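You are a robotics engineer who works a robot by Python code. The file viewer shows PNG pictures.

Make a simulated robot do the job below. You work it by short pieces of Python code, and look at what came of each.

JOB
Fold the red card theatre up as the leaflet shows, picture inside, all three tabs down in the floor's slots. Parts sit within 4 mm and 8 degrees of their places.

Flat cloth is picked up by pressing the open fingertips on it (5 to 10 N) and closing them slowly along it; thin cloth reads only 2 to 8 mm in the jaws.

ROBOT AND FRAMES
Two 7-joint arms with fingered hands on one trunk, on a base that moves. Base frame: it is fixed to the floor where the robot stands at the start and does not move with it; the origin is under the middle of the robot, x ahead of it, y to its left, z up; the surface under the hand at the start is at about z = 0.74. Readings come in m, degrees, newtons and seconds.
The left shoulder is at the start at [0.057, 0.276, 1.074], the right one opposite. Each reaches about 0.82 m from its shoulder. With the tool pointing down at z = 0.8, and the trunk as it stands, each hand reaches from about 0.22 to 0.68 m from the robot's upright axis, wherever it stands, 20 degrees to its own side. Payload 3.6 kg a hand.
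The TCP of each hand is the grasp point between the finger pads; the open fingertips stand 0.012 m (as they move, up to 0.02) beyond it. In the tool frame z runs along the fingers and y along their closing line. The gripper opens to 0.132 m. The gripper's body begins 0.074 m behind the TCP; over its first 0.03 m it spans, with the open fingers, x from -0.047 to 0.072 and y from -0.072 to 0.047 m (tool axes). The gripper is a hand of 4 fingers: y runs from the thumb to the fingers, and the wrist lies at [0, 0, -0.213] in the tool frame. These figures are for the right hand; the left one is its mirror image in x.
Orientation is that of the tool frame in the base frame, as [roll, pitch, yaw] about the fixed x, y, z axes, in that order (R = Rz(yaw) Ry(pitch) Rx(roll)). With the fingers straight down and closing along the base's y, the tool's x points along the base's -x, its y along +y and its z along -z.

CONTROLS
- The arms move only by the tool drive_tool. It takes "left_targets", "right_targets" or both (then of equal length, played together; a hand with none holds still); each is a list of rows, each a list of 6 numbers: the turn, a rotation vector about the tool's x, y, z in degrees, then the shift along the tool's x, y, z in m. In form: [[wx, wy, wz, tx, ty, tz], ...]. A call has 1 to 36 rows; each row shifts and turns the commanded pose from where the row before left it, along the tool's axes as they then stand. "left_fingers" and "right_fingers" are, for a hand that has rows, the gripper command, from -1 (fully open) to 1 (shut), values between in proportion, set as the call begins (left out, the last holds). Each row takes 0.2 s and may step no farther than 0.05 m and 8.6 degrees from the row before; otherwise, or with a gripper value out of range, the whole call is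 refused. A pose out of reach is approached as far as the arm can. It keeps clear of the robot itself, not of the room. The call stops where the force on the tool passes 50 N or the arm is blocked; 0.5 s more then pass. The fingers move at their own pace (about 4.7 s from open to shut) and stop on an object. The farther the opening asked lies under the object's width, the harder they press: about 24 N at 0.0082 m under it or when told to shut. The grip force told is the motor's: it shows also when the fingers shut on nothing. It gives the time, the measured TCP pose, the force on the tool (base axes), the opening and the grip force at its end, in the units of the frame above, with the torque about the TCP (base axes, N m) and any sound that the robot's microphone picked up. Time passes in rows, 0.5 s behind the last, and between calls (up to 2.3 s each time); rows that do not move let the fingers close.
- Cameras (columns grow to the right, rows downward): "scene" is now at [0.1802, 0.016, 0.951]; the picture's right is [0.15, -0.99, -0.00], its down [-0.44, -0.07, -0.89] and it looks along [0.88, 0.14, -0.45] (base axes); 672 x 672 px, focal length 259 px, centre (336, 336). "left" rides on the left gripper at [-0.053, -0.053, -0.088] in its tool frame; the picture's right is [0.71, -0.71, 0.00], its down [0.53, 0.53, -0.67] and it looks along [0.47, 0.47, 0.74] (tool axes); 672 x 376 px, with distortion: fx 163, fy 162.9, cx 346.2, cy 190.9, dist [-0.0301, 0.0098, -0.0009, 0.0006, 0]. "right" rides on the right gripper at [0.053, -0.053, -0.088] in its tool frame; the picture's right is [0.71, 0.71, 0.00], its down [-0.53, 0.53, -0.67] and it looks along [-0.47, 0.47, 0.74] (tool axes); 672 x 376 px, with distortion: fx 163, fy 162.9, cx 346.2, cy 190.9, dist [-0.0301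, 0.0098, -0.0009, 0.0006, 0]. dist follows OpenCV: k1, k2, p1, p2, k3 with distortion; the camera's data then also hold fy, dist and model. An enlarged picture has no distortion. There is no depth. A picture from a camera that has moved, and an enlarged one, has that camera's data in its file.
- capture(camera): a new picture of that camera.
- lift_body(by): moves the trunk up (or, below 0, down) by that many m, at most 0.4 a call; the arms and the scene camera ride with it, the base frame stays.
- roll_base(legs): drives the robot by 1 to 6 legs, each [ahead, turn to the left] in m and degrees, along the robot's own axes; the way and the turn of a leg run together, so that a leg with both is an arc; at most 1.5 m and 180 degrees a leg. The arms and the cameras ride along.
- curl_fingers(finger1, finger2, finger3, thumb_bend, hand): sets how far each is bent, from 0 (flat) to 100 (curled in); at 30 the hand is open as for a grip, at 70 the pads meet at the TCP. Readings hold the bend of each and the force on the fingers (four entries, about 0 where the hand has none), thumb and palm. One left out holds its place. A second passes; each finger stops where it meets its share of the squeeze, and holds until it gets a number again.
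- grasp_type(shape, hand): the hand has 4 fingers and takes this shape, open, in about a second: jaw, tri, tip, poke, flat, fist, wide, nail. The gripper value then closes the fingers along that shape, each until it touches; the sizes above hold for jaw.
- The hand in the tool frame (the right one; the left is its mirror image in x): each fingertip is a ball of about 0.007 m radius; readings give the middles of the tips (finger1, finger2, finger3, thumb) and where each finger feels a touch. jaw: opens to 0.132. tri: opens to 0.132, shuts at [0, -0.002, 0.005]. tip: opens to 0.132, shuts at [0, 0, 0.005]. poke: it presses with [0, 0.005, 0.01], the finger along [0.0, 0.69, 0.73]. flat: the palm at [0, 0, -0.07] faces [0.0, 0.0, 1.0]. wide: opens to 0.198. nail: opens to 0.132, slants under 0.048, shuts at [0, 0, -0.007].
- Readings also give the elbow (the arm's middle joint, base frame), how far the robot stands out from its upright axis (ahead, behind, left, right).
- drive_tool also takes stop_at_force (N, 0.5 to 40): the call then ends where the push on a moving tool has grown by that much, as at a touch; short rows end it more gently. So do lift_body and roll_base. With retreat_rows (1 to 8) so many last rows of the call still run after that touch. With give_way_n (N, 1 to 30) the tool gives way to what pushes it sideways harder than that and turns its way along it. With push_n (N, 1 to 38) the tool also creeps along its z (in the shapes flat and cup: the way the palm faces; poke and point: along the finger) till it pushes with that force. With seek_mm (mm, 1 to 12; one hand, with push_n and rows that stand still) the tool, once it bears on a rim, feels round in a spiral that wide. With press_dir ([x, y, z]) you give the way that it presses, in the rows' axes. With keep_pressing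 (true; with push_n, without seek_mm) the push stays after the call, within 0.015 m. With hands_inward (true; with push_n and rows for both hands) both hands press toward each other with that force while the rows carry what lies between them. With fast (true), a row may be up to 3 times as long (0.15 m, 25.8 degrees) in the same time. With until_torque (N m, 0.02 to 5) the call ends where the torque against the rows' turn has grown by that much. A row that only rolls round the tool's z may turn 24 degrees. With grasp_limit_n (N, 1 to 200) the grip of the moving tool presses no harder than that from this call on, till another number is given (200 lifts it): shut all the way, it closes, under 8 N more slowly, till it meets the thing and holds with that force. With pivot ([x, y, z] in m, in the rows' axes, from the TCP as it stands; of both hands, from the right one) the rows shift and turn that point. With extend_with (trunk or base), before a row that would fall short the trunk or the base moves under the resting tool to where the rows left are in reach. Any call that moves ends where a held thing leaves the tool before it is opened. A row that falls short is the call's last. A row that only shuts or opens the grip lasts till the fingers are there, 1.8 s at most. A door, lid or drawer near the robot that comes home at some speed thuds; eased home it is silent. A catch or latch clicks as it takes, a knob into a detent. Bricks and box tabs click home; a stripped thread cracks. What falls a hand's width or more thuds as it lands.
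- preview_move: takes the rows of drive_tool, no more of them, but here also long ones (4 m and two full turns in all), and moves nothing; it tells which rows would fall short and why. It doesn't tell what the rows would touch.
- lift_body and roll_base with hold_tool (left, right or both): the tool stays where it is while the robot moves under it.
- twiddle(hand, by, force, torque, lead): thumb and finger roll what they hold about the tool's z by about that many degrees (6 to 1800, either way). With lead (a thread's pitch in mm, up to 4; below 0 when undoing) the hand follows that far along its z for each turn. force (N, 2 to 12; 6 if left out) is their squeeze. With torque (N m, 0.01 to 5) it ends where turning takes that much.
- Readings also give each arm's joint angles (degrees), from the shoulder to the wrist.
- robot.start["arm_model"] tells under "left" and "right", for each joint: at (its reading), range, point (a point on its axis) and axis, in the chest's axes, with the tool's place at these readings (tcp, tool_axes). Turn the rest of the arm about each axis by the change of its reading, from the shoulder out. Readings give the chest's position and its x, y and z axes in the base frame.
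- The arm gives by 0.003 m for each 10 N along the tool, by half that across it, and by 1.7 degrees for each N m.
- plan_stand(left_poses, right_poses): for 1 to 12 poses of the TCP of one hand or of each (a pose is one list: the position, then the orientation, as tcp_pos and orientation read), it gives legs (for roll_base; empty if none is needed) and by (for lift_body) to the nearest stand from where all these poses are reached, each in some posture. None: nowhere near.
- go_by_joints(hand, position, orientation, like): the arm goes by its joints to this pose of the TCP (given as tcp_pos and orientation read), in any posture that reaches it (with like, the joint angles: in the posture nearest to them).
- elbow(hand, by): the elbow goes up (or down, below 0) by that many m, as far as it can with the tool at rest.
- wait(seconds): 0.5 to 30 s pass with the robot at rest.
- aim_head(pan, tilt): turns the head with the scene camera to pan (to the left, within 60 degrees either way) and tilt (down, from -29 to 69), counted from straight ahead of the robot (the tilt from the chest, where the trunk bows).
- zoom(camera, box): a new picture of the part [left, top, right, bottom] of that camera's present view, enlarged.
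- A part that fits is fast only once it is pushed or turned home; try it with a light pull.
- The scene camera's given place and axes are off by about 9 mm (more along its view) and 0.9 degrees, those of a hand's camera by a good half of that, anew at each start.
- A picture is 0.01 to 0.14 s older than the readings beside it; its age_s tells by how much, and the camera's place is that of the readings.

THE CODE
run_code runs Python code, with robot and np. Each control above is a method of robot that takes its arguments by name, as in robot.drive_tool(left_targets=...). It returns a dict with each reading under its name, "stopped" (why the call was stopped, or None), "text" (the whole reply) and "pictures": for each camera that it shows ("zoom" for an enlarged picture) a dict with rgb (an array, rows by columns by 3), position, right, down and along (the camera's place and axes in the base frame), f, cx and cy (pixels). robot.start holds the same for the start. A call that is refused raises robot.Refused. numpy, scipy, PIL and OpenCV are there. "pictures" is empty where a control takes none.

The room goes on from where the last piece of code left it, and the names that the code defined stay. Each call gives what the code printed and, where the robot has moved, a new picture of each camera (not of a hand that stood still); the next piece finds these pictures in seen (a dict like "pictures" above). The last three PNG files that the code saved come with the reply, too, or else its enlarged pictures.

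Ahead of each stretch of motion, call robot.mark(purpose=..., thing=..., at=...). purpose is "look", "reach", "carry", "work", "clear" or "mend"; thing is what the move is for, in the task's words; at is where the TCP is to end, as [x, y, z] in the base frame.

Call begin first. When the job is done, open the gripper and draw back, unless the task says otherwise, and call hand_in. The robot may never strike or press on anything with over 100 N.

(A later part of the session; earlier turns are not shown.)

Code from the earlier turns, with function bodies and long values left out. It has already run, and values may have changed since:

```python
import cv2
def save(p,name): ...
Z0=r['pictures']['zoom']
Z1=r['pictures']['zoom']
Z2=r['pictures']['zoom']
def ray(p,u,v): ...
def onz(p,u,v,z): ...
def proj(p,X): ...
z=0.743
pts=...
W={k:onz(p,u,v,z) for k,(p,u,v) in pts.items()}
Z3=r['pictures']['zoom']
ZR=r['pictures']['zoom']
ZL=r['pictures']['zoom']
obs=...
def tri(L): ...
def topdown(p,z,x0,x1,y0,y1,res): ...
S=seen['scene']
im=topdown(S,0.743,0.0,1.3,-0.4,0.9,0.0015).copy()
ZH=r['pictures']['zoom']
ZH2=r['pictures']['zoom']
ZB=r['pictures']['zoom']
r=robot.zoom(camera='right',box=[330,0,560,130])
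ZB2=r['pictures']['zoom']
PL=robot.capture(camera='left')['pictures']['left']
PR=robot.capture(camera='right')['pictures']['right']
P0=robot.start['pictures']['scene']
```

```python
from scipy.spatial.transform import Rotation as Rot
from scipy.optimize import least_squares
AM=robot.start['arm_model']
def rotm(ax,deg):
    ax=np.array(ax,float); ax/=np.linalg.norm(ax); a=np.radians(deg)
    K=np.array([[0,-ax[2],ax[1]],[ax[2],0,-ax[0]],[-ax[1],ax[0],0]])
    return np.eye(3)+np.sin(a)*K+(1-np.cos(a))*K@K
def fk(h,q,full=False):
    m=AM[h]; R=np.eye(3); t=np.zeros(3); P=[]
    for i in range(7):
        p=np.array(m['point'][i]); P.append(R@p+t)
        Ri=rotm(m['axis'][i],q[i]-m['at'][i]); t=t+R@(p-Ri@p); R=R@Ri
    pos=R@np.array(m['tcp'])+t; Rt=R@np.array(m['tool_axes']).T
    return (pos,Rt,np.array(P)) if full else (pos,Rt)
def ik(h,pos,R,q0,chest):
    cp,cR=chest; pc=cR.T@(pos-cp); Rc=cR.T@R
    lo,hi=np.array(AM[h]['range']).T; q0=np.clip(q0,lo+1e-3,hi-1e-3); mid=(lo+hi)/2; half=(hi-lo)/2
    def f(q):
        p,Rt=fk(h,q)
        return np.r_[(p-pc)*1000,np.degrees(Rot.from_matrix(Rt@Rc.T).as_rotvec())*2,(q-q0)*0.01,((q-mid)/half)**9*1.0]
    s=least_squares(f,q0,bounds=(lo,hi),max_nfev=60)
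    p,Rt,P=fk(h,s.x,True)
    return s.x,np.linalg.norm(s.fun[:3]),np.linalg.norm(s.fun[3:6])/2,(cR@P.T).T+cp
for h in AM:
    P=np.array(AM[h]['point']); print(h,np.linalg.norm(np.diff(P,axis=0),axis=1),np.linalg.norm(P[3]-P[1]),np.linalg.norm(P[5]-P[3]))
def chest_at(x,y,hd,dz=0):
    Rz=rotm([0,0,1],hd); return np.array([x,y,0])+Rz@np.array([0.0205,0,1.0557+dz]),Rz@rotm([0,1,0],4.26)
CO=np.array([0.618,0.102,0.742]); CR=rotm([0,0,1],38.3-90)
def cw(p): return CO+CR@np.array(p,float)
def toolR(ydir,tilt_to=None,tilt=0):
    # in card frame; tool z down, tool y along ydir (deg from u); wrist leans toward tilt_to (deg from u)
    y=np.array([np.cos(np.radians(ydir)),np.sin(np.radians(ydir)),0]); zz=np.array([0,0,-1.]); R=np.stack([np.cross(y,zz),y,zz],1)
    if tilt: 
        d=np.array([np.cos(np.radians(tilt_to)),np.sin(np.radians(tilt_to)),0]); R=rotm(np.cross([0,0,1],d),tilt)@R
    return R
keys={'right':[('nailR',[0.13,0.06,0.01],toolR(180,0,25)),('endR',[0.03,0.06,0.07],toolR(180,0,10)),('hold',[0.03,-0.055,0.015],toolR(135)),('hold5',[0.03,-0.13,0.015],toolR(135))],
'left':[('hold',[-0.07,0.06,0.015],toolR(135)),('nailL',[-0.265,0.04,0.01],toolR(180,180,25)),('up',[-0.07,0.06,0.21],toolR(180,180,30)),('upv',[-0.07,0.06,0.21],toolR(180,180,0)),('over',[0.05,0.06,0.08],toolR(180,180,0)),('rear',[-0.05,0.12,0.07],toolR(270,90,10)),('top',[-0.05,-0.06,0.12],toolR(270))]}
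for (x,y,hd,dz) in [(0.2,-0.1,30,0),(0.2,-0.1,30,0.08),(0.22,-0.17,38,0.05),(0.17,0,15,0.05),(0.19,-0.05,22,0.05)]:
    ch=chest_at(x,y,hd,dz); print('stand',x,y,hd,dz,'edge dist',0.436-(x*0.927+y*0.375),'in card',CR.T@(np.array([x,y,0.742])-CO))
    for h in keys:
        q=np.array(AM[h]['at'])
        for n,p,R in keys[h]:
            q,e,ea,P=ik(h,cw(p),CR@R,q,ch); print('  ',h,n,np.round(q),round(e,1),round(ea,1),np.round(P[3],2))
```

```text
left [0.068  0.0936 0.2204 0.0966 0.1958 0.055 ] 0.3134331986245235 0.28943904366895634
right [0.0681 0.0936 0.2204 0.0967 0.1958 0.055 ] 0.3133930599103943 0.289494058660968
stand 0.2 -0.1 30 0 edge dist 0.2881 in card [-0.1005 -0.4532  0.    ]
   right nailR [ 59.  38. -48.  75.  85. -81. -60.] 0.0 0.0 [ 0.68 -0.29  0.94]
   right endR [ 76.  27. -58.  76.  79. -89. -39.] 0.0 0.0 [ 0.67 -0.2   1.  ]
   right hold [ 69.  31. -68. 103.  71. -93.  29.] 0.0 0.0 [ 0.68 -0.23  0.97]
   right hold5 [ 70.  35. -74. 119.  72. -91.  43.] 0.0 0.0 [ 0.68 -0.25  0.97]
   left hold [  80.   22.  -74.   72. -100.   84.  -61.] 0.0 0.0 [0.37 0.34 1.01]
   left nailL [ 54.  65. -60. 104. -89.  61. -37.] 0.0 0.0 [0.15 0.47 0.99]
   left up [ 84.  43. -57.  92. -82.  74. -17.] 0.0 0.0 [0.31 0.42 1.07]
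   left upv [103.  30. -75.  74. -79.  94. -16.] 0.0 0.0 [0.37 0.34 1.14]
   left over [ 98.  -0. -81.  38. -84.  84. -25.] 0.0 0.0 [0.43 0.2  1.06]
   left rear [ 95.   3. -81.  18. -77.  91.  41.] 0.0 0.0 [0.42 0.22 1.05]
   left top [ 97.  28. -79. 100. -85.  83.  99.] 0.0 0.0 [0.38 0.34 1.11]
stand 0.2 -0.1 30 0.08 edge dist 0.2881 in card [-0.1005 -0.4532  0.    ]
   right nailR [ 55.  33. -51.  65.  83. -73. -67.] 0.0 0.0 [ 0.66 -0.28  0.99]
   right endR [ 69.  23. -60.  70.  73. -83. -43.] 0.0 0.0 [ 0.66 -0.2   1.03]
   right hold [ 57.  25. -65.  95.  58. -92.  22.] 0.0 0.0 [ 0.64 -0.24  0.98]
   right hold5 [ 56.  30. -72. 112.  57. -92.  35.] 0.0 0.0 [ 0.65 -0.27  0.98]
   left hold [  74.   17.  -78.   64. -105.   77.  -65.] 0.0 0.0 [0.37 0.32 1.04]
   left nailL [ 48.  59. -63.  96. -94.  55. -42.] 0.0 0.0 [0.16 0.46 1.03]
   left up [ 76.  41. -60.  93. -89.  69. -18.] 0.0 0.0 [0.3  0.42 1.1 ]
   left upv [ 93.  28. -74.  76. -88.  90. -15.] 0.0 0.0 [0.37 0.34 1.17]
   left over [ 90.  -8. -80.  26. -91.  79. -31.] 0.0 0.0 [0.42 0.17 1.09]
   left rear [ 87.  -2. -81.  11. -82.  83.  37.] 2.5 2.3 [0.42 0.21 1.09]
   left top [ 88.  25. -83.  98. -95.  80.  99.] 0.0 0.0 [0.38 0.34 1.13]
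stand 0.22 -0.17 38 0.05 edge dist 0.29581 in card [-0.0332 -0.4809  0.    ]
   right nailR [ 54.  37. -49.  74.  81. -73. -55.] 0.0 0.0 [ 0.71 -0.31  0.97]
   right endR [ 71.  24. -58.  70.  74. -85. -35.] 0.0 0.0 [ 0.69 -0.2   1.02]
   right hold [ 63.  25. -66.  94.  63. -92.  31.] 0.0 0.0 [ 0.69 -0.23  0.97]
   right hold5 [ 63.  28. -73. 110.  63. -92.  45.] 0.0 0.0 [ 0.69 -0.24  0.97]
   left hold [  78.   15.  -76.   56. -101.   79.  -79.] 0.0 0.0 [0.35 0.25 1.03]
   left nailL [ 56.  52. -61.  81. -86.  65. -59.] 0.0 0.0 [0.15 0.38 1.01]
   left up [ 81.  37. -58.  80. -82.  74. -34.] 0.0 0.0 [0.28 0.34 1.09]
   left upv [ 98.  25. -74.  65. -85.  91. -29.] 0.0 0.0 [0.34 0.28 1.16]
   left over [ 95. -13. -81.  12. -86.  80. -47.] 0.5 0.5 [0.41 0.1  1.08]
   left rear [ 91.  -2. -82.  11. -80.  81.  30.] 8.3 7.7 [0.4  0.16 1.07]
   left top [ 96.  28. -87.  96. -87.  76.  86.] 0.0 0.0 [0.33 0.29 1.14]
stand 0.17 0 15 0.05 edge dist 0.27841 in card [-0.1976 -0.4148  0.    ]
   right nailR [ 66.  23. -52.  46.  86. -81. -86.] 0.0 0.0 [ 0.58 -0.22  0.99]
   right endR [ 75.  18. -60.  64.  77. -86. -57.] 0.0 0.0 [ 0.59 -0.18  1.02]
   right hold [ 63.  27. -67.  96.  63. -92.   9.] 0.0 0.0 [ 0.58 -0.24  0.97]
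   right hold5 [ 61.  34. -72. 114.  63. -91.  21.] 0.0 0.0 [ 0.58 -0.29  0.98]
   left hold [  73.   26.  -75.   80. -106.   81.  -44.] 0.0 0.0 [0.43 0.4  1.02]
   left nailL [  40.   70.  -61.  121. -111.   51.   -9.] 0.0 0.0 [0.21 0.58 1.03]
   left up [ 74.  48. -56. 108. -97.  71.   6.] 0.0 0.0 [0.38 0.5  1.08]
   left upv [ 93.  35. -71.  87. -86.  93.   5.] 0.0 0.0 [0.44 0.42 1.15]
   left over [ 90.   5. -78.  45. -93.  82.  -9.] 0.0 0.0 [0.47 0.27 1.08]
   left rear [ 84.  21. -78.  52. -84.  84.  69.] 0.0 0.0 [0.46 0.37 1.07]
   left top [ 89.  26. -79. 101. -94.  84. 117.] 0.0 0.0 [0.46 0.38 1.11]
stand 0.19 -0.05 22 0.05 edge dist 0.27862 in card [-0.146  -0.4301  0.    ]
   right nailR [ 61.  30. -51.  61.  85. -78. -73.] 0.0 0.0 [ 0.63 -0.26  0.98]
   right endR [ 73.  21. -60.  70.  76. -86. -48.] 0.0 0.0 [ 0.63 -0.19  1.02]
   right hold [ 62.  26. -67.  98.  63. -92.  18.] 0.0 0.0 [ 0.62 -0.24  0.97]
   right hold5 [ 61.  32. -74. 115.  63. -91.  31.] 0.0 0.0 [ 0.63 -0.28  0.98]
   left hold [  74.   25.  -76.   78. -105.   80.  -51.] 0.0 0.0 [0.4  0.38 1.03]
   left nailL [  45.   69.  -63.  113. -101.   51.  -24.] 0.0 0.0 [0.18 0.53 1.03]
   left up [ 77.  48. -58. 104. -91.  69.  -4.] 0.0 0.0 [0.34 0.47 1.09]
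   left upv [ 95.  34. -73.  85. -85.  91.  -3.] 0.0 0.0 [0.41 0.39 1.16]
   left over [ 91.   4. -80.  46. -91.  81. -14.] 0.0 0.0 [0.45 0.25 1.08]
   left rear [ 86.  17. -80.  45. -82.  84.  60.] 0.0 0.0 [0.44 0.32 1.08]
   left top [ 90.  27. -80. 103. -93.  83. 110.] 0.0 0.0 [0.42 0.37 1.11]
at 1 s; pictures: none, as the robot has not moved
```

```python
OLD={'Z0':Z0,'Z1':Z1,'Z2':Z2,'Z3':Z3,'ZR':ZR,'ZL':ZL}
robot.mark(purpose='reach',thing='red card theatre',at=[0.54,0.31,1.049])
r=robot.roll_base(legs=[[0.13,0],[0.045,15]])
print(r['stopped'],r['robot x, y, heading'])
r=robot.aim_head(pan=4,tilt=33)
print(r['text']); LAST=r
```

```text
None [0.177, -0.0068, 14.8]
time_s: 5.1
left_tcp_pos: [0.5427, 0.3057, 1.0488]
left_orientation: [-180.0, -0.1, -165.3]
left_ft_force: [0.2, 0.0, -0.2]
left_torque: [0.02, 0.02, -0.02]
left_gripper_width: 0.1319
left_finger_force: 0.1
left_shape: jaw
left_bend: [30.0, 30.0, 30.0, 30.0]
left_finger forces: [0.0, 0.0, 0.0, 0.0, 0.0, 0.0]
left_fingertips: [[-0.0722, 0.0005, 0.0049], [0.0, 0.0733, 0.0051], [0.073, 0.0001, 0.0043], [-0.0002, -0.0726, 0.0057]]
left_joint angles: [93.1, 57.1, -49.1, 101.1, -73.8, 113.7, -20.6]
left_elbow: [0.3695, 0.5006, 1.138]
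right_tcp_pos: [0.6599, 0.0222, 1.0096]
right_orientation: [180.0, -0.1, -165.2]
right_ft_force: [0.1, -0.1, -0.5]
right_torque: [-0.01, 0.02, -0.01]
right_gripper_width: 0.1317
right_finger_force: 0.1
right_shape: jaw
right_bend: [30.0, 30.0, 30.0, 30.0]
right_finger forces: [0.0, 0.0, 0.0, 0.1, 0.0, 0.0]
right_fingertips: [[0.0714, 0.0004, 0.0054], [0.0003, 0.0727, 0.0051], [-0.0728, -0.0002, 0.0051], [-0.0003, -0.0733, 0.0051]]
right_joint angles: [92.3, 34.2, -47.9, 86.4, 91.6, -115.2, -18.2]
right_elbow: [0.6154, -0.2356, 1.1018]
trunk travel left (down, up): [-0.332, 0.343]
robot x, y, heading: [0.177, -0.0067, 14.7]
stands out: [0.553, 0.261, 0.514, 0.407]
chest position: [0.1942, -0.0021, 1.0552]
chest axes: [[0.9642, 0.2546, -0.0742], [-0.2553, 0.9669, 0.0], [0.0718, 0.019, 0.9972]]
head pan, tilt: [4.0, 32.9]
at 5 s; pictures: scene, right, left
```

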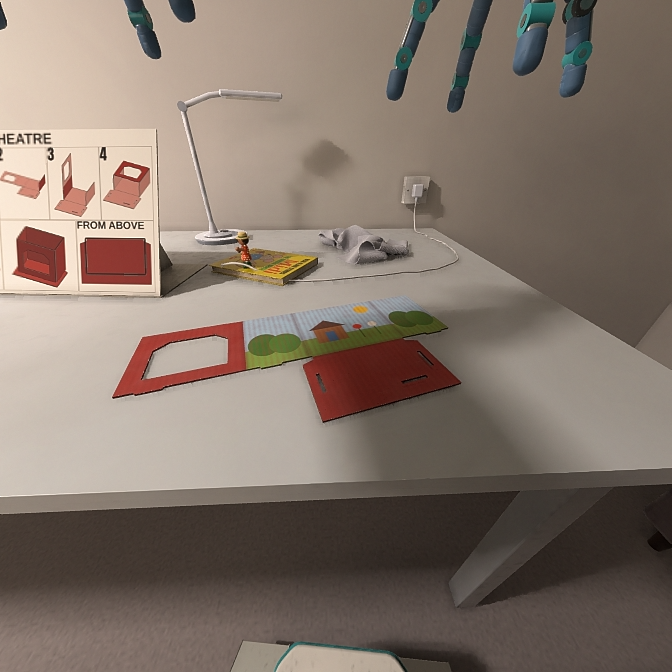

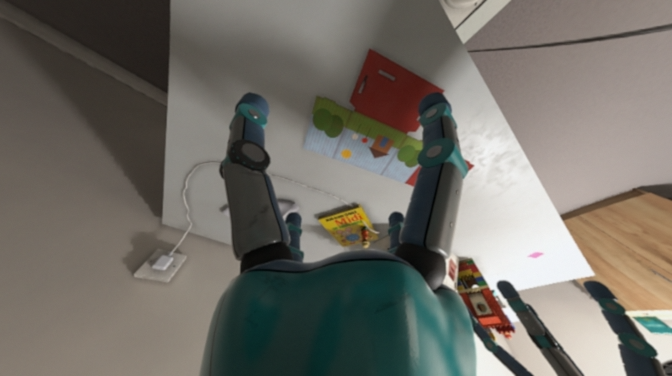

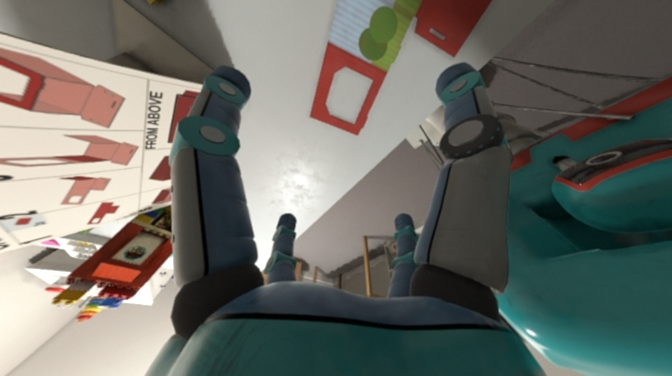

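```python
def zm(cam,box,name=None):
    p=robot.zoom(camera=cam,box=[int(b) for b in box])['pictures']['zoom']; p=dict(p); p['cam']=cam
    if name: save(p,name)
    return p
A0=zm('scene',[296,280,468,452],'z1.png')
A1=zm('scene',[105,280,265,440],'z2.png')
A2=zm('scene',[230,295,342,407],'z3.png')
A3=zm('scene',[355,285,467,397])
AR=zm('right',[290,40,440,190]); AL=zm('left',[295,0,495,140])
S1={k:dict(v) for k,v in seen.items()}
```

```text
at 5 s; pictures: z1.png, z2.png, z3.png
```

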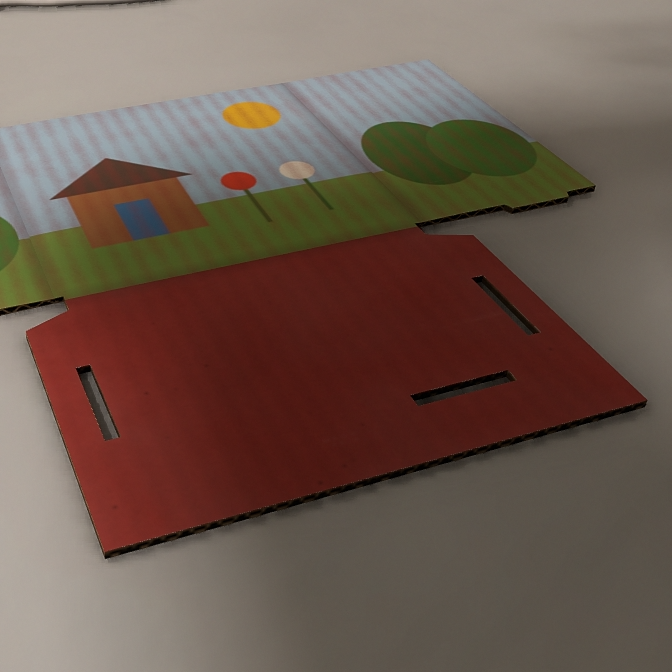

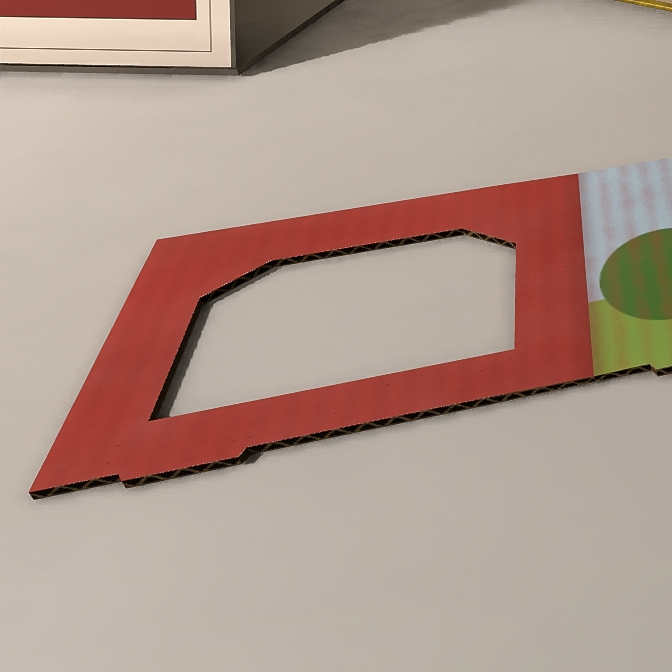

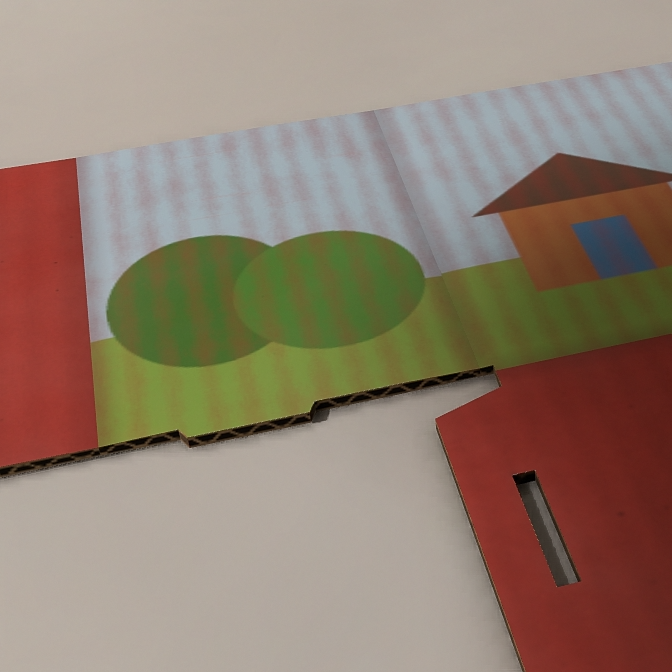

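```python
save(A3,'z1.png'); save(cv2.resize(AR['rgb'],None,fx=2,fy=2,interpolation=cv2.INTER_CUBIC),'z2.png'); save(cv2.resize(AL['rgb'],None,fx=2,fy=2,interpolation=cv2.INTER_CUBIC),'z3.png')
for p in (A0,A1,A2,A3,AR,AL): print({k:v for k,v in p.items() if k!='rgb'})
```

```text
{'position': array([0.3477, 0.0466, 0.9399]), 'right': array([ 0.3226, -0.9465, -0.0001]), 'down': array([-0.5156, -0.1757, -0.8386]), 'along': array([ 0.7938,  0.2706, -0.5447]), 'f': 1011.1, 'cx': 156.3, 'cy': 218.8, 'age_s': 0.022, 'cam': 'scene'}
{'position': array([0.3477, 0.0466, 0.9399]), 'right': array([ 0.3226, -0.9465, -0.0001]), 'down': array([-0.5156, -0.1757, -0.8386]), 'along': array([ 0.7938,  0.2706, -0.5447]), 'f': 1087.0, 'cx': 970.2, 'cy': 235.2, 'age_s': 0.022, 'cam': 'scene'}
{'position': array([0.3477, 0.0466, 0.9399]), 'right': array([ 0.3226, -0.9465, -0.0001]), 'down': array([-0.5156, -0.1757, -0.8386]), 'along': array([ 0.7938,  0.2706, -0.5447]), 'f': 1552.8, 'cx': 636.0, 'cy': 246.0, 'age_s': 0.022, 'cam': 'scene'}
{'position': array([0.3477, 0.0466, 0.9399]), 'right': array([ 0.3226, -0.9465, -0.0001]), 'down': array([-0.5156, -0.1757, -0.8386]), 'along': array([ 0.7938,  0.2706, -0.5447]), 'f': 1552.8, 'cx': -114.0, 'cy': 306.0, 'age_s': 0.022, 'cam': 'scene'}
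{'position': array([ 0.6219, -0.042 ,  1.0979]), 'right': array([-0.8647,  0.5024,  0.0004]), 'down': array([0.3743, 0.6439, 0.6673]), 'along': array([ 0.335 ,  0.5771, -0.7447]), 'f': 402.2, 'cx': 288.8, 'cy': 379.6, 'age_s': 0.036, 'cam': 'right'}
{'position': array([0.6098, 0.2678, 1.1369]), 'right': array([-0.5028, -0.8644,  0.0005]), 'down': array([-0.6415,  0.3736,  0.67  ]), 'along': array([-0.5794,  0.3366, -0.7424]), 'f': 427.9, 'cx': 205.6, 'cy': 511.7, 'age_s': 0.043, 'cam': 'left'}
at 5 s; pictures: z1.png, z2.png, z3.png
```

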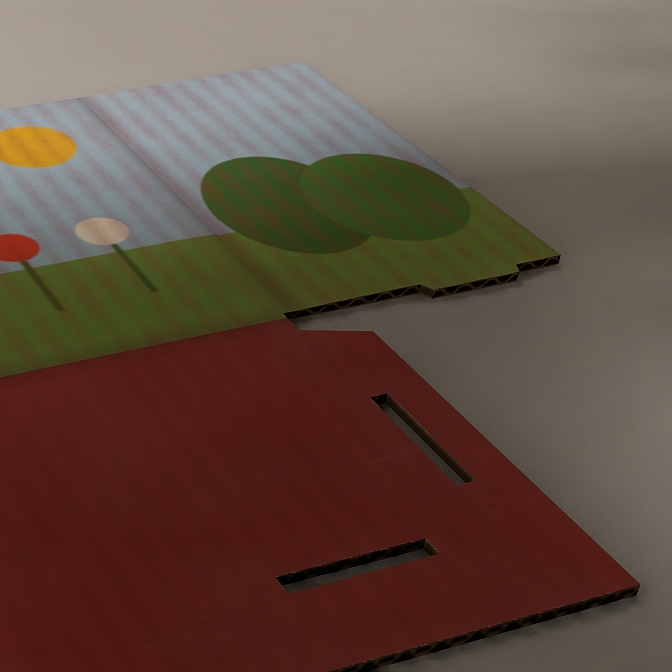

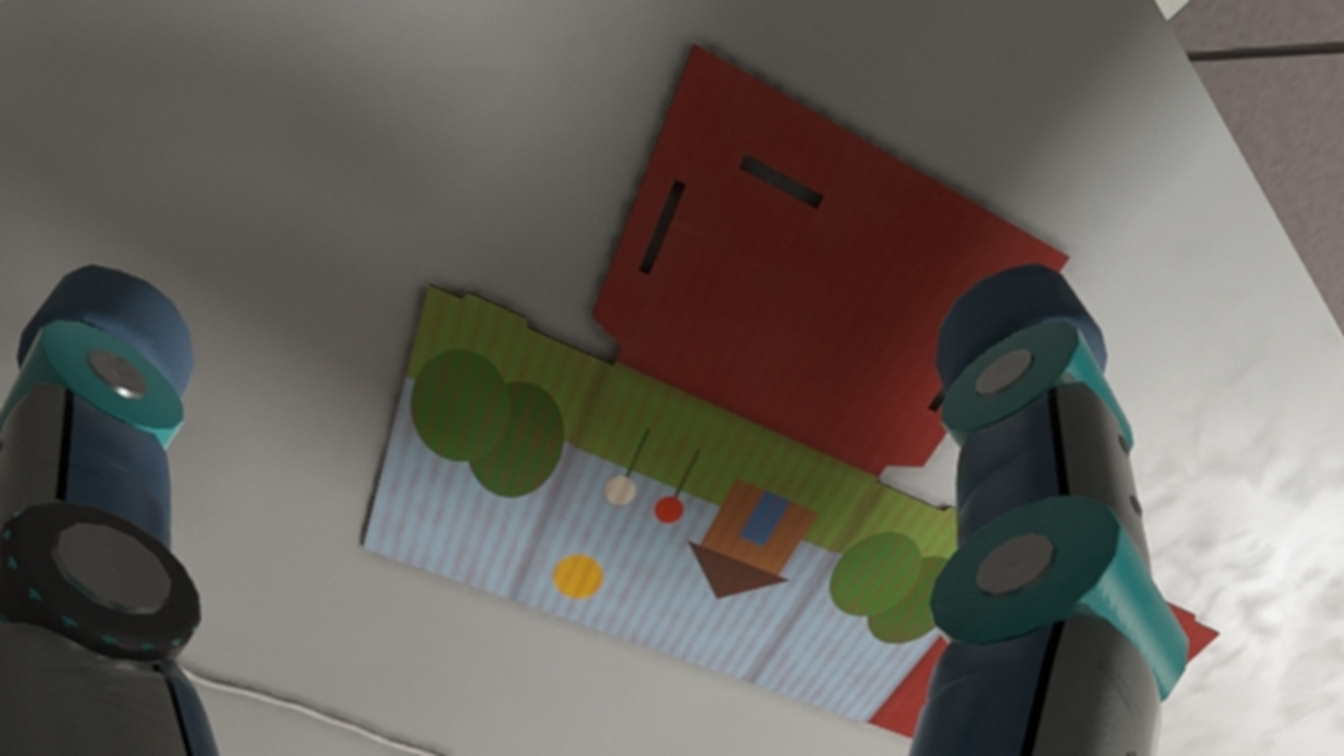

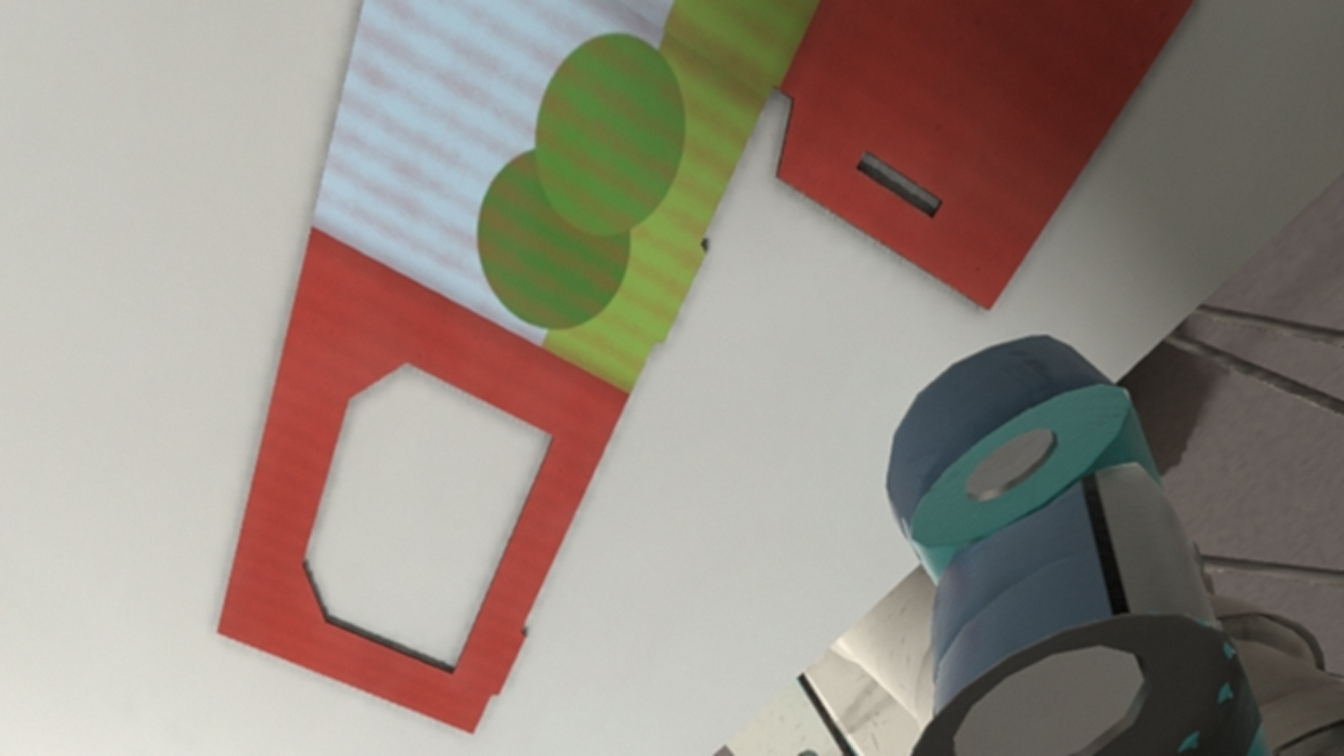

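```python
for p,c in ((Z0,'scene'),(Z1,'scene'),(Z2,'scene'),(Z3,'scene'),(ZR,'right'),(ZL,'left'),(ZH,'scene'),(ZH2,'scene')): p['cam']=c
h2=lambda d:{k:(v[0]/2,v[1]/2) for k,v in d.items()}
OB=[(A0,1,{'flFL':(105,553),'flFR':(646.5,402),'flBL':(26.5,331.5),'flBR':(472,235.5),'Rbot':(595,186.5),'Rtop':(428,59.5),'sL1':(76,367.5),'sL2':(89.5,365),'sL3':(119,437.5),'sL4':(105,440.5),'sF1':(411,395.5),'sF2':(507,371),'sF3':(515.5,379),'sF4':(418.5,405),'roof':(106,158),'roofL':(50,199.5),'roofR':(192,174.5),'sun':(251,115),'fl1':(238.5,181),'fl2':(296.5,170),'hL':(63.5,297),'hR':(415.5,224)}),
(A1,1,{'Fbot':(29,492.5),'Ftop':(157,239.5),'FcT':(578.5,174),'FcB':(594,375.5),'w1':(149,420.5),'w2':(198.5,298),'w3':(274,260),'w4':(463,229),'w5':(516,242.5),'w6':(514.5,349),'tF1':(120,474.5),'tF2':(124,481),'tF3':(241,457.5),'tF4':(249,449)}),
(A2,1,{'FcT':(76.5,157.5),'FcB':(98.5,447),'tL1':(180,430.5),'tL2':(190,438.5),'tL3':(311,413.5),'tL4':(314,402.5),'hL':(493,366),'nL':(500,387),'flBL':(436,419),'sL1':(512.5,474.5),'sL2':(533.5,470),'sL3':(579.5,581.5),'sL4':(557,587),'roof':(558.5,152.5),'roofL':(472,216.5),'LcT':(375,110.5)}),
(A3,1,{'Rtop':(303,61.5),'Rbot':(560,256),'hR':(284,313.5),'nR':(300,329.5),'flBR':(372,331.5),'tR1':(419.5,285.5),'tR2':(432.5,290.5),'tR3':(518,272.5),'tR4':(515.5,265),'sR1':(371,397),'sR2':(387,393.5),'sR3':(474,481),'sR4':(457,485),'sF1':(276,577.5),'sF2':(425,539),'sF3':(438,552.5),'sF4':(288,592),'flFR':(639,586.5),'fl2':(101.5,231),'RcT':(87,97)}),
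(AR,1,h2({'flFR':(694,46),'flFL':(1068,258),'flBR':(594,316),'flBL':(924,465),'Rbot':(430,287),'Rtop':(365,546),'sun':(578.5,577),'fl1':(668.5,510),'fl2':(620,491),'roof':(718,598),'roofL':(789,580),'roofR':(689,542),'FcT':(869,722),'Fbot':(1219,633)})),
(AL,1,h2({'Ftop':(218,631),'Fbot':(473,734),'FcT':(313,227),'FcB':(630,394),'w6':(552,436),'w5':(407,363),'w4':(349,399),'w1':(455,673),'flBL':(778,177),'flFL':(990,310),'sL1':(857,167),'sL2':(867,151),'sL3':(942,201),'sL4':(932,218)})),
(Z0,0,{'flFL':(159,469),'flFR':(635,329),'flBL':(47.5,331.5),'flBR':(476,229),'Rtop':(424,95),'Rbot':(592,184),'sun':(246,151.5),'fl1':(240.5,204.5),'fl2':(299,192),'roof':(100,195.5),'roofL':(47,231.5),'roofR':(192,202.5)}),
(Z1,0,{'Ftop':(71,304),'Fbot':(46.5,487),'FcT':(510,223),'FcB':(578,363),'w1':(142,430),'w6':(492,352)}),
(Z3,0,{'flFR':(657,377),'flFL':(392,406),'flBL':(339,330),'Rbot':(631,294),'Rtop':(537,236),'Ftop':(36,270),'Fbot':(23,346),'FcT':(210,259),'FcB':(235,328),'sun':(439,253.5),'fl1':(436.5,280),'fl2':(467.5,277.5)}),
(ZR,0,{'flFR':(258,83),'flFL':(453,104),'flBR':(247,165),'flBL':(423,184),'Rbot':(178,172),'Rtop':(181,258),'sun':(278,251.5),'fl1':(309.5,222),'fl2':(285,219.5),'FcB':(484,202)}),
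(ZL,0,{'flFL':(509,30),'flBL':(377,7),'Ftop':(247,290),'Fbot':(368,305),'FcT':(201,107),'FcB':(362,132)})]
def corr(p,e):
    q=dict(p); C=np.stack([p['right'],p['down'],p['along']],1)
    U,_,Vt=np.linalg.svd(C); C=U@Vt
    q['position']=np.array(p['position'])+C@e[:3]; C2=C@Rot.from_rotvec(e[3:]).as_matrix()
    q['right'],q['down'],q['along']=C2.T; return q
names=sorted({k for _,_,d in OB for k in d}); ni={k:i for i,k in enumerate(names)}
P0_=np.zeros((len(names),2))
for p,s,d in OB[::-1]:
    for k,uv in d.items(): P0_[ni[k]]=onz(p,*uv,0.743)[:2]
ci={'scene':0,'left':1,'right':2}
def unpack(x): return x[:18].reshape(3,6),x[18:21],x[21],x[22:].reshape(-1,2)
sig=np.array([[.004,.004,.007,.009,.009,.009],[.0025,.0025,.004,.005,.005,.005],[.0025,.0025,.004,.005,.005,.005]])
def res(x,show=False):
    E,od,z0,P=unpack(x); out=[]
    for p,s,d in OB:
        X=np.array([[*P[ni[k]],z0] for k in d])
        if s==0: X=(rotm([0,0,1],np.degrees(od[2]))@X.T).T+[od[0],od[1],0]
        e=(proj(corr(p,E[ci[p['cam']]]),X)-np.array(list(d.values())))
        if show: print(p['cam'],s,np.abs(e).max().round(2),e.std().round(2))
        out.append(e.ravel()/(1.0 if s else 2.0))
    return np.r_[np.concatenate(out),(E/sig).ravel(),od/[.004,.004,.004],(z0-0.743)/0.005]
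x0=np.r_[np.zeros(21),0.743,P0_.ravel()]
s=least_squares(res,x0,x_scale=0.001); res(s.x,True)
E,od,z0,P=unpack(s.x); cov=np.linalg.inv(s.jac.T@s.jac); sd=np.sqrt(np.diag(cov))
print(E,od,z0,'\n',sd[:18].reshape(3,6),sd[18:24])
ud=P[ni['Rbot']]-P[ni['Fbot']]+P[ni['Rtop']]-P[ni['Ftop']]; ud/=np.linalg.norm(ud); vd=np.array([-ud[1],ud[0]]); o=(P[ni['hL']]+P[ni['hR']])/2
print(o,np.degrees(np.arctan2(vd[1],vd[0])))
CP={k:np.array([(P[ni[k]]-o)@ud,(P[ni[k]]-o)@vd]) for k in names}
for k in names: print(k,np.round(CP[k]*1000,1))
```

```text
scene 1 0.72 0.26
scene 1 0.54 0.24
scene 1 0.44 0.2
scene 1 0.43 0.14
right 1 1.09 0.58
left 1 1.05 0.47
scene 0 1.19 0.41
scene 0 1.68 0.9
scene 0 2.98 1.08
right 0 2.96 1.06
left 0 1.62 0.75
[[-0.0025  0.0011 -0.0179 -0.0139 -0.0027  0.0027]
 [-0.0012  0.0026  0.0106 -0.0092 -0.0116  0.0026]
 [ 0.0005  0.0028 -0.0077 -0.0004  0.0019  0.0043]] [0.0011 0.0004 0.0001] 0.7378337293199057 
 [[0.0017 0.002  0.0013 0.0014 0.0031 0.0016]
 [0.0021 0.0017 0.0023 0.004  0.0034 0.0033]
 [0.002  0.0018 0.002  0.0033 0.0032 0.0028]] [0.0011 0.001  0.0014 0.0026 0.0014 0.0022]
[0.6164 0.1076] 37.51461050189956
Fbot [-291.3    0.3]
FcB [-150.6    0.3]
FcT [-150.7  123.3]
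Ftop [-291.5  123.9]
LcT [-70.2 123.3]
Rbot [147.8   0.4]
RcT [ 72.1 123.3]
Rtop [147.7 123.8]
fl1 [16.8 49.5]
fl2 [42.3 49.7]
flBL [-83.1 -13.7]
flBR [ 83.  -13.5]
flFL [ -83.  -104.1]
flFR [  83. -104.]
hL [-67.4  -0.1]
hR [67.4  0.1]
nL [-67.8  -7.6]
nR [67.4 -7.1]
roof [-27.9  83.8]
roofL [-57.3  60.5]
roofR [ 1.  60.2]
sF1 [ 18.5 -79.4]
sF2 [ 52.1 -79.4]
sF3 [ 52.3 -83.5]
sF4 [ 18.6 -83.6]
sL1 [-72.3 -35.4]
sL2 [-68.  -35.6]
sL3 [-68.2 -67.6]
sL4 [-72.4 -67.5]
sR1 [ 68.4 -35.5]
sR2 [ 72.5 -35.6]
sR3 [ 72.3 -67.5]
sR4 [ 68.2 -67.4]
sun [43.4 99.1]
tF1 [-270.8   -0. ]
tF2 [-269.2   -3. ]
tF3 [-241.8   -3.4]
tF4 [-240.5   -0.6]
tL1 [-134.3    0. ]
tL2 [-132.5   -3.2]
tL3 [-107.7   -3.3]
tL4 [-106.5    0.1]
tR1 [105.7   0.1]
tR2 [107.4  -2.9]
tR3 [132.6  -2.8]
tR4 [134.2   0.4]
w1 [-269.1   20.7]
w2 [-269.7   81. ]
w3 [-250.5   96.9]
w4 [-190.8   96.9]
w5 [-172.9   81.2]
w6 [-172.9   21. ]
at 5 s; pictures: none, as the robot has not moved
```

```python
EC={c:E[i].copy() for c,i in ci.items()}
def cc(p,cam=None): return corr(p,EC[cam or p['cam']])
T=0.0028
CO=np.array([*o,z0-T]); CR=rotm([0,0,1],np.degrees(np.arctan2(ud[1],ud[0])))
def cw(p): return CO+CR@np.array(p,float)
def wc(p): return CR.T@(np.array(p,float)-CO)
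def pose(h,r=None):
    r=r or LAST
    return wc(r[h+'_tcp_pos']),CR.T@Rot.from_euler('xyz',r[h+'_orientation'],degrees=True).as_matrix()
def tips(h,r=None):
    r=r or LAST; p,R=pose(h,r); return p+np.array(r[h+'_fingertips'])@R.T
def rows_from(p0,R0,L):
    out=[]
    for p,R in L:
        out.append([*np.degrees(Rot.from_matrix(R0.T@R).as_rotvec()),*(R0.T@(np.array(p)-p0))]); p0,R0=np.array(p),R
    return [[float(a) for a in r] for r in out]
from scipy.interpolate import PchipInterpolator
from scipy.spatial.transform import Slerp
def smooth(W,n):
    P=np.array([w[0] for w in W],float); Rs=Rot.from_matrix([w[1] for w in W])
    d=np.r_[0,np.cumsum(np.linalg.norm(np.diff(P,axis=0),axis=1)+0.15*(Rs[:-1].inv()*Rs[1:]).magnitude()+1e-6)]; d/=d[-1]
    t=np.arange(1,n+1)/n; s=np.clip(0.35*t+0.65*(3*t**2-2*t**3),0,1)
    return list(zip(PchipInterpolator(d,P)(s),Slerp(d,Rs)(s).as_matrix()))
def plan(h,W,n):
    p0,R0=pose(h); return rows_from(p0,R0,smooth([(p0,R0)]+list(W),n))
HIST=[]
def brief(r,hs=('left','right')):
    global LAST; LAST=r; HIST.append({k:v for k,v in r.items() if k!='pictures'})
    known=('time_s','left_','right_','trunk','robot x','stands','chest','head')
    print('t',r['time_s'],'stopped',r['stopped'],[l for l in r['text'].split('\n') if not l.startswith(known)])
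    for h in hs:
        p,R=pose(h)
        print(' ',h,'tcp',np.round(p*1000,1),'z',np.round(R[:,2],2),'F',np.round(CR.T@np.array(r[h+'_ft_force']),1),'w',r[h+'_gripper_width'],r[h+'_finger_force'],'ff',r[h+'_finger forces'],'q',r[h+'_joint angles'])
        print('    tips',np.round(tips(h)*1000,1).tolist())
        ex={k:v for k,v in r.items() if k.startswith(h) and k not in robot.start}
        if ex: print('    ',ex)
    return r
def mark(purpose,thing,p): robot.mark(purpose=purpose,thing=thing,at=[float(a) for a in cw(p)])
brief(LAST)
LH=(np.array([-0.07,0.06,0.04]),toolR(210)); RH=(np.array([0.145,0.055,0.06]),toolR(180,0,20))
lr=plan('left',[LH],14); rr=plan('right',[RH],14)
print(robot.preview_move(left_targets=lr,right_targets=rr)['text'])
```

```text
t 5.1 stopped None []
  left tcp [-202.    62.1  313.8] z [-0. -0. -1.] F [ 0.1  0.2 -0.2] w 0.1319 0.1 ff [0.0, 0.0, 0.0, 0.0, 0.0, 0.0] q [93.1, 57.1, -49.1, 101.1, -73.8, 113.7, -20.6]
    tips [[-174.5, 128.9, 308.7], [-269.6, 90.5, 308.7], [-230.4, -5.1, 309.6], [-135.0, 34.2, 308.1]]
  right tcp [ 94.2 -17.5 274.6] z [-0. -0. -1.] F [ 0.1  0.  -0.5] w 0.1317 0.1 ff [0.0, 0.0, 0.0, 0.1, 0.0, 0.0] q [92.3, 34.2, -47.9, 86.4, 91.6, -115.2, -18.2]
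    tips [[66.3, -83.3, 269.3], [27.0, 10.2, 269.5], [122.5, 49.5, 269.3], [161.9, -45.6, 269.5]]
every row is in reach
left fingertips at the last pose, as now bent (base frame): [[0.649, 0.268, 0.772], [0.554, 0.228, 0.772], [0.594, 0.133, 0.772], [0.689, 0.173, 0.772]]
right fingertips at the last pose, as now bent (base frame): [[0.689, -0.017, 0.793], [0.705, 0.081, 0.818], [0.803, 0.071, 0.793], [0.788, -0.027, 0.768]]
at 5 s; pictures: scene
```

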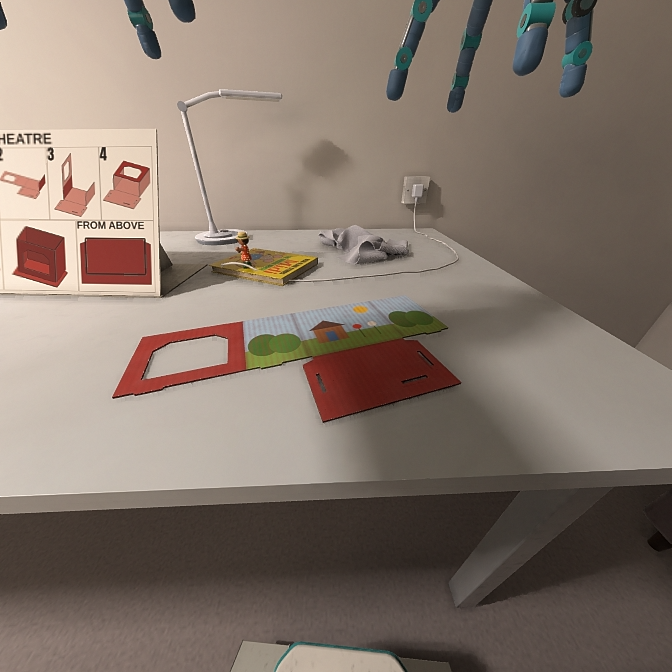

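```python
gv=lambda w:float(1-2*w/0.132)
mark('reach','right side wall of the card theatre',RH[0])
brief(robot.grasp_type(shape='nail',hand='right'),['right'])
LH=(np.array([-0.07,0.06,0.036]),toolR(210))
r=brief(robot.drive_tool(left_targets=plan('left',[LH],17),right_targets=plan('right',[RH],17),left_fingers=gv(0.066),right_fingers=gv(0.028)))
```

```text
t 6.0 stopped None []
  right tcp [ 93.8 -17.2 274.7] z [-0. -0. -1.] F [ 0.   0.5 -0.3] w 0.1318 0.1 ff [0.0, 0.1, 0.1, 0.1, 0.1, 0.1] q [92.3, 34.2, -47.9, 86.4, 91.6, -115.2, -18.2]
    tips [[58.1, -104.2, 281.7], [26.6, 10.4, 269.6], [130.1, 69.3, 281.0], [161.6, -45.2, 269.6]]
t 10.6 stopped None ["left joints allow a turn about the tool's z of: [200.0, -140.0]", "right joints allow a turn about the tool's z of: [240.0, -100.0]"]
  left tcp [-70.6  61.6  39. ] z [-0. -0. -1.] F [-0.5  0.1  0.7] w 0.0645 0.1 ff [0.0, 0.0, 0.0, 0.0, 0.0, 0.0] q [83.3, 33.3, -79.3, 87.4, -95.1, 81.1, 33.4]
    tips [[-89.5, 94.9, 34.3], [-104.4, 42.2, 33.8], [-51.5, 27.0, 34.3], [-36.9, 80.6, 33.4]]
     {"left joints allow a turn about the tool's z of": [200.0, -140.0]}
  right tcp [145.8  54.6  64.6] z [-0.34  0.   -0.94] F [-0.7  0.4  0.2] w 0.0284 0.0 ff [0.1, 0.1, 0.0, 0.1, 0.1, 0.0] q [74.6, 32.5, -58.1, 62.9, 92.2, -85.5, -71.1]
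    tips [[148.9, -41.8, 74.5], [127.9, 55.1, 77.3], [149.8, 150.7, 73.8], [168.0, 54.5, 62.9]]
     {"right joints allow a turn about the tool's z of": [240.0, -100.0]}
at 11 s; pictures: scene, right, left
```

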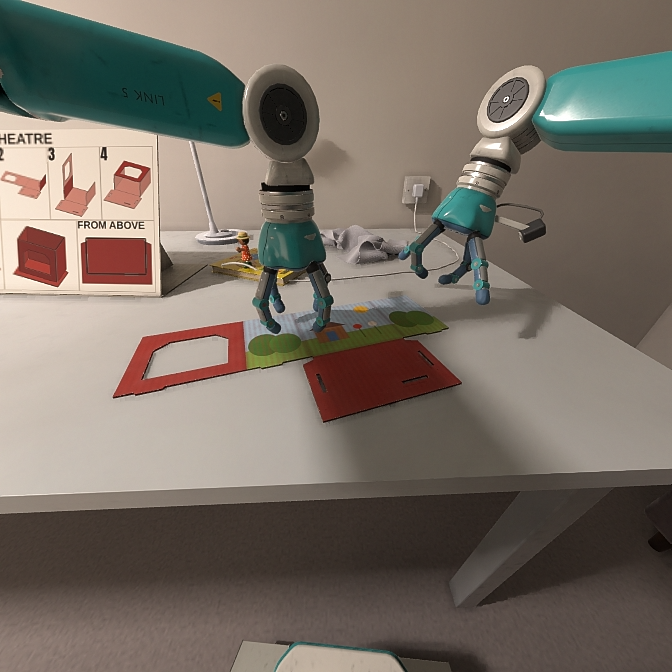

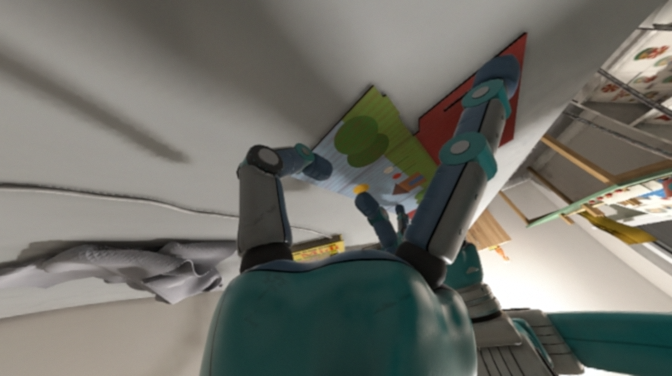

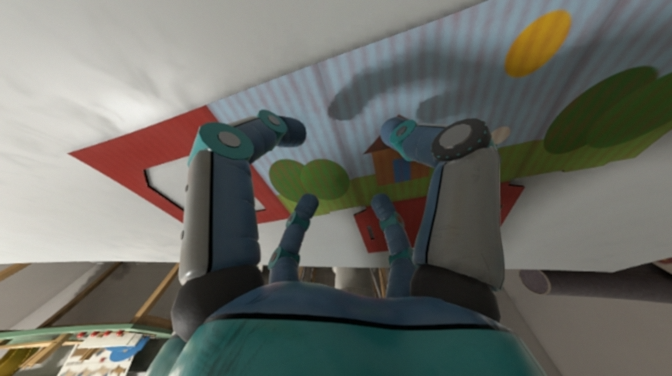

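```python
def overlay(p,P,name,circ=None,sc=1,lines=None):
    q=cc(p); im=cv2.resize(p['rgb'],None,fx=sc,fy=sc,interpolation=cv2.INTER_CUBIC).copy()
    for X in P:
        Xw=cw(X); uv=proj(q,Xw)[0]*sc; dd=(Xw-q['position'])@q['along']
        if dd<=0.01: continue
        cv2.circle(im,tuple(int(a) for a in np.round(uv)),1,(255,255,0),-1)
        if circ:
            d=Xw-q['position']; d/=np.linalg.norm(d); a=np.cross(d,[0,0,1]); a/=np.linalg.norm(a); b=np.cross(d,a)
            C=proj(q,np.array([Xw+circ*(np.cos(t)*a+np.sin(t)*b) for t in np.linspace(0,6.283,30)]))*sc
            cv2.polylines(im,[np.round(C*8).astype(np.int32)],True,(255,255,0),1,cv2.LINE_AA,3)
    for L in (lines or []):
        Lw=np.array([cw(x) for x in L])
        if ((Lw-q['position'])@q['along']).min()<=0.005: continue
        C=proj(q,Lw)*sc
        cv2.polylines(im,[np.round(C*8).astype(np.int32)],False,(0,255,255),1,cv2.LINE_AA,3)
    save(im,name)
B0=zm('scene',[390,180,550,340]); overlay(B0,tips('right'),'z1.png',0.007,1.5)
B1=zm('scene',[235,230,347,342]); overlay(B1,tips('left'),'z2.png',0.007,1.5)
BR=zm('right',[230,70,450,250]); overlay(BR,list(tips('right')),'z3.png',0.007,2,[[[*CP[k],T] for k in ['RcT','Rtop','Rbot','hR','nR','flBR','flFR']]])
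print(LAST['right_fingertips'],LAST['right_bend'],LAST['left_fingertips'],LAST['left_bend'])
RB=dict(LAST)
```

```text
[[0.0964, 0.0001, -0.0105], [-0.0004, 0.0212, -0.0059], [-0.0961, -0.0003, -0.0099], [0.0001, -0.0214, -0.0059]] [5.0, 66.0, 5.0, 55.0] [[-0.0383, -0.0003, 0.0047], [-0.0001, 0.039, 0.0053], [0.0395, 0.0007, 0.0046], [0.0004, -0.0387, 0.0054]] [50.0, 50.0, 50.0, 51.0]
at 11 s; pictures: z1.png, z2.png, z3.png
```

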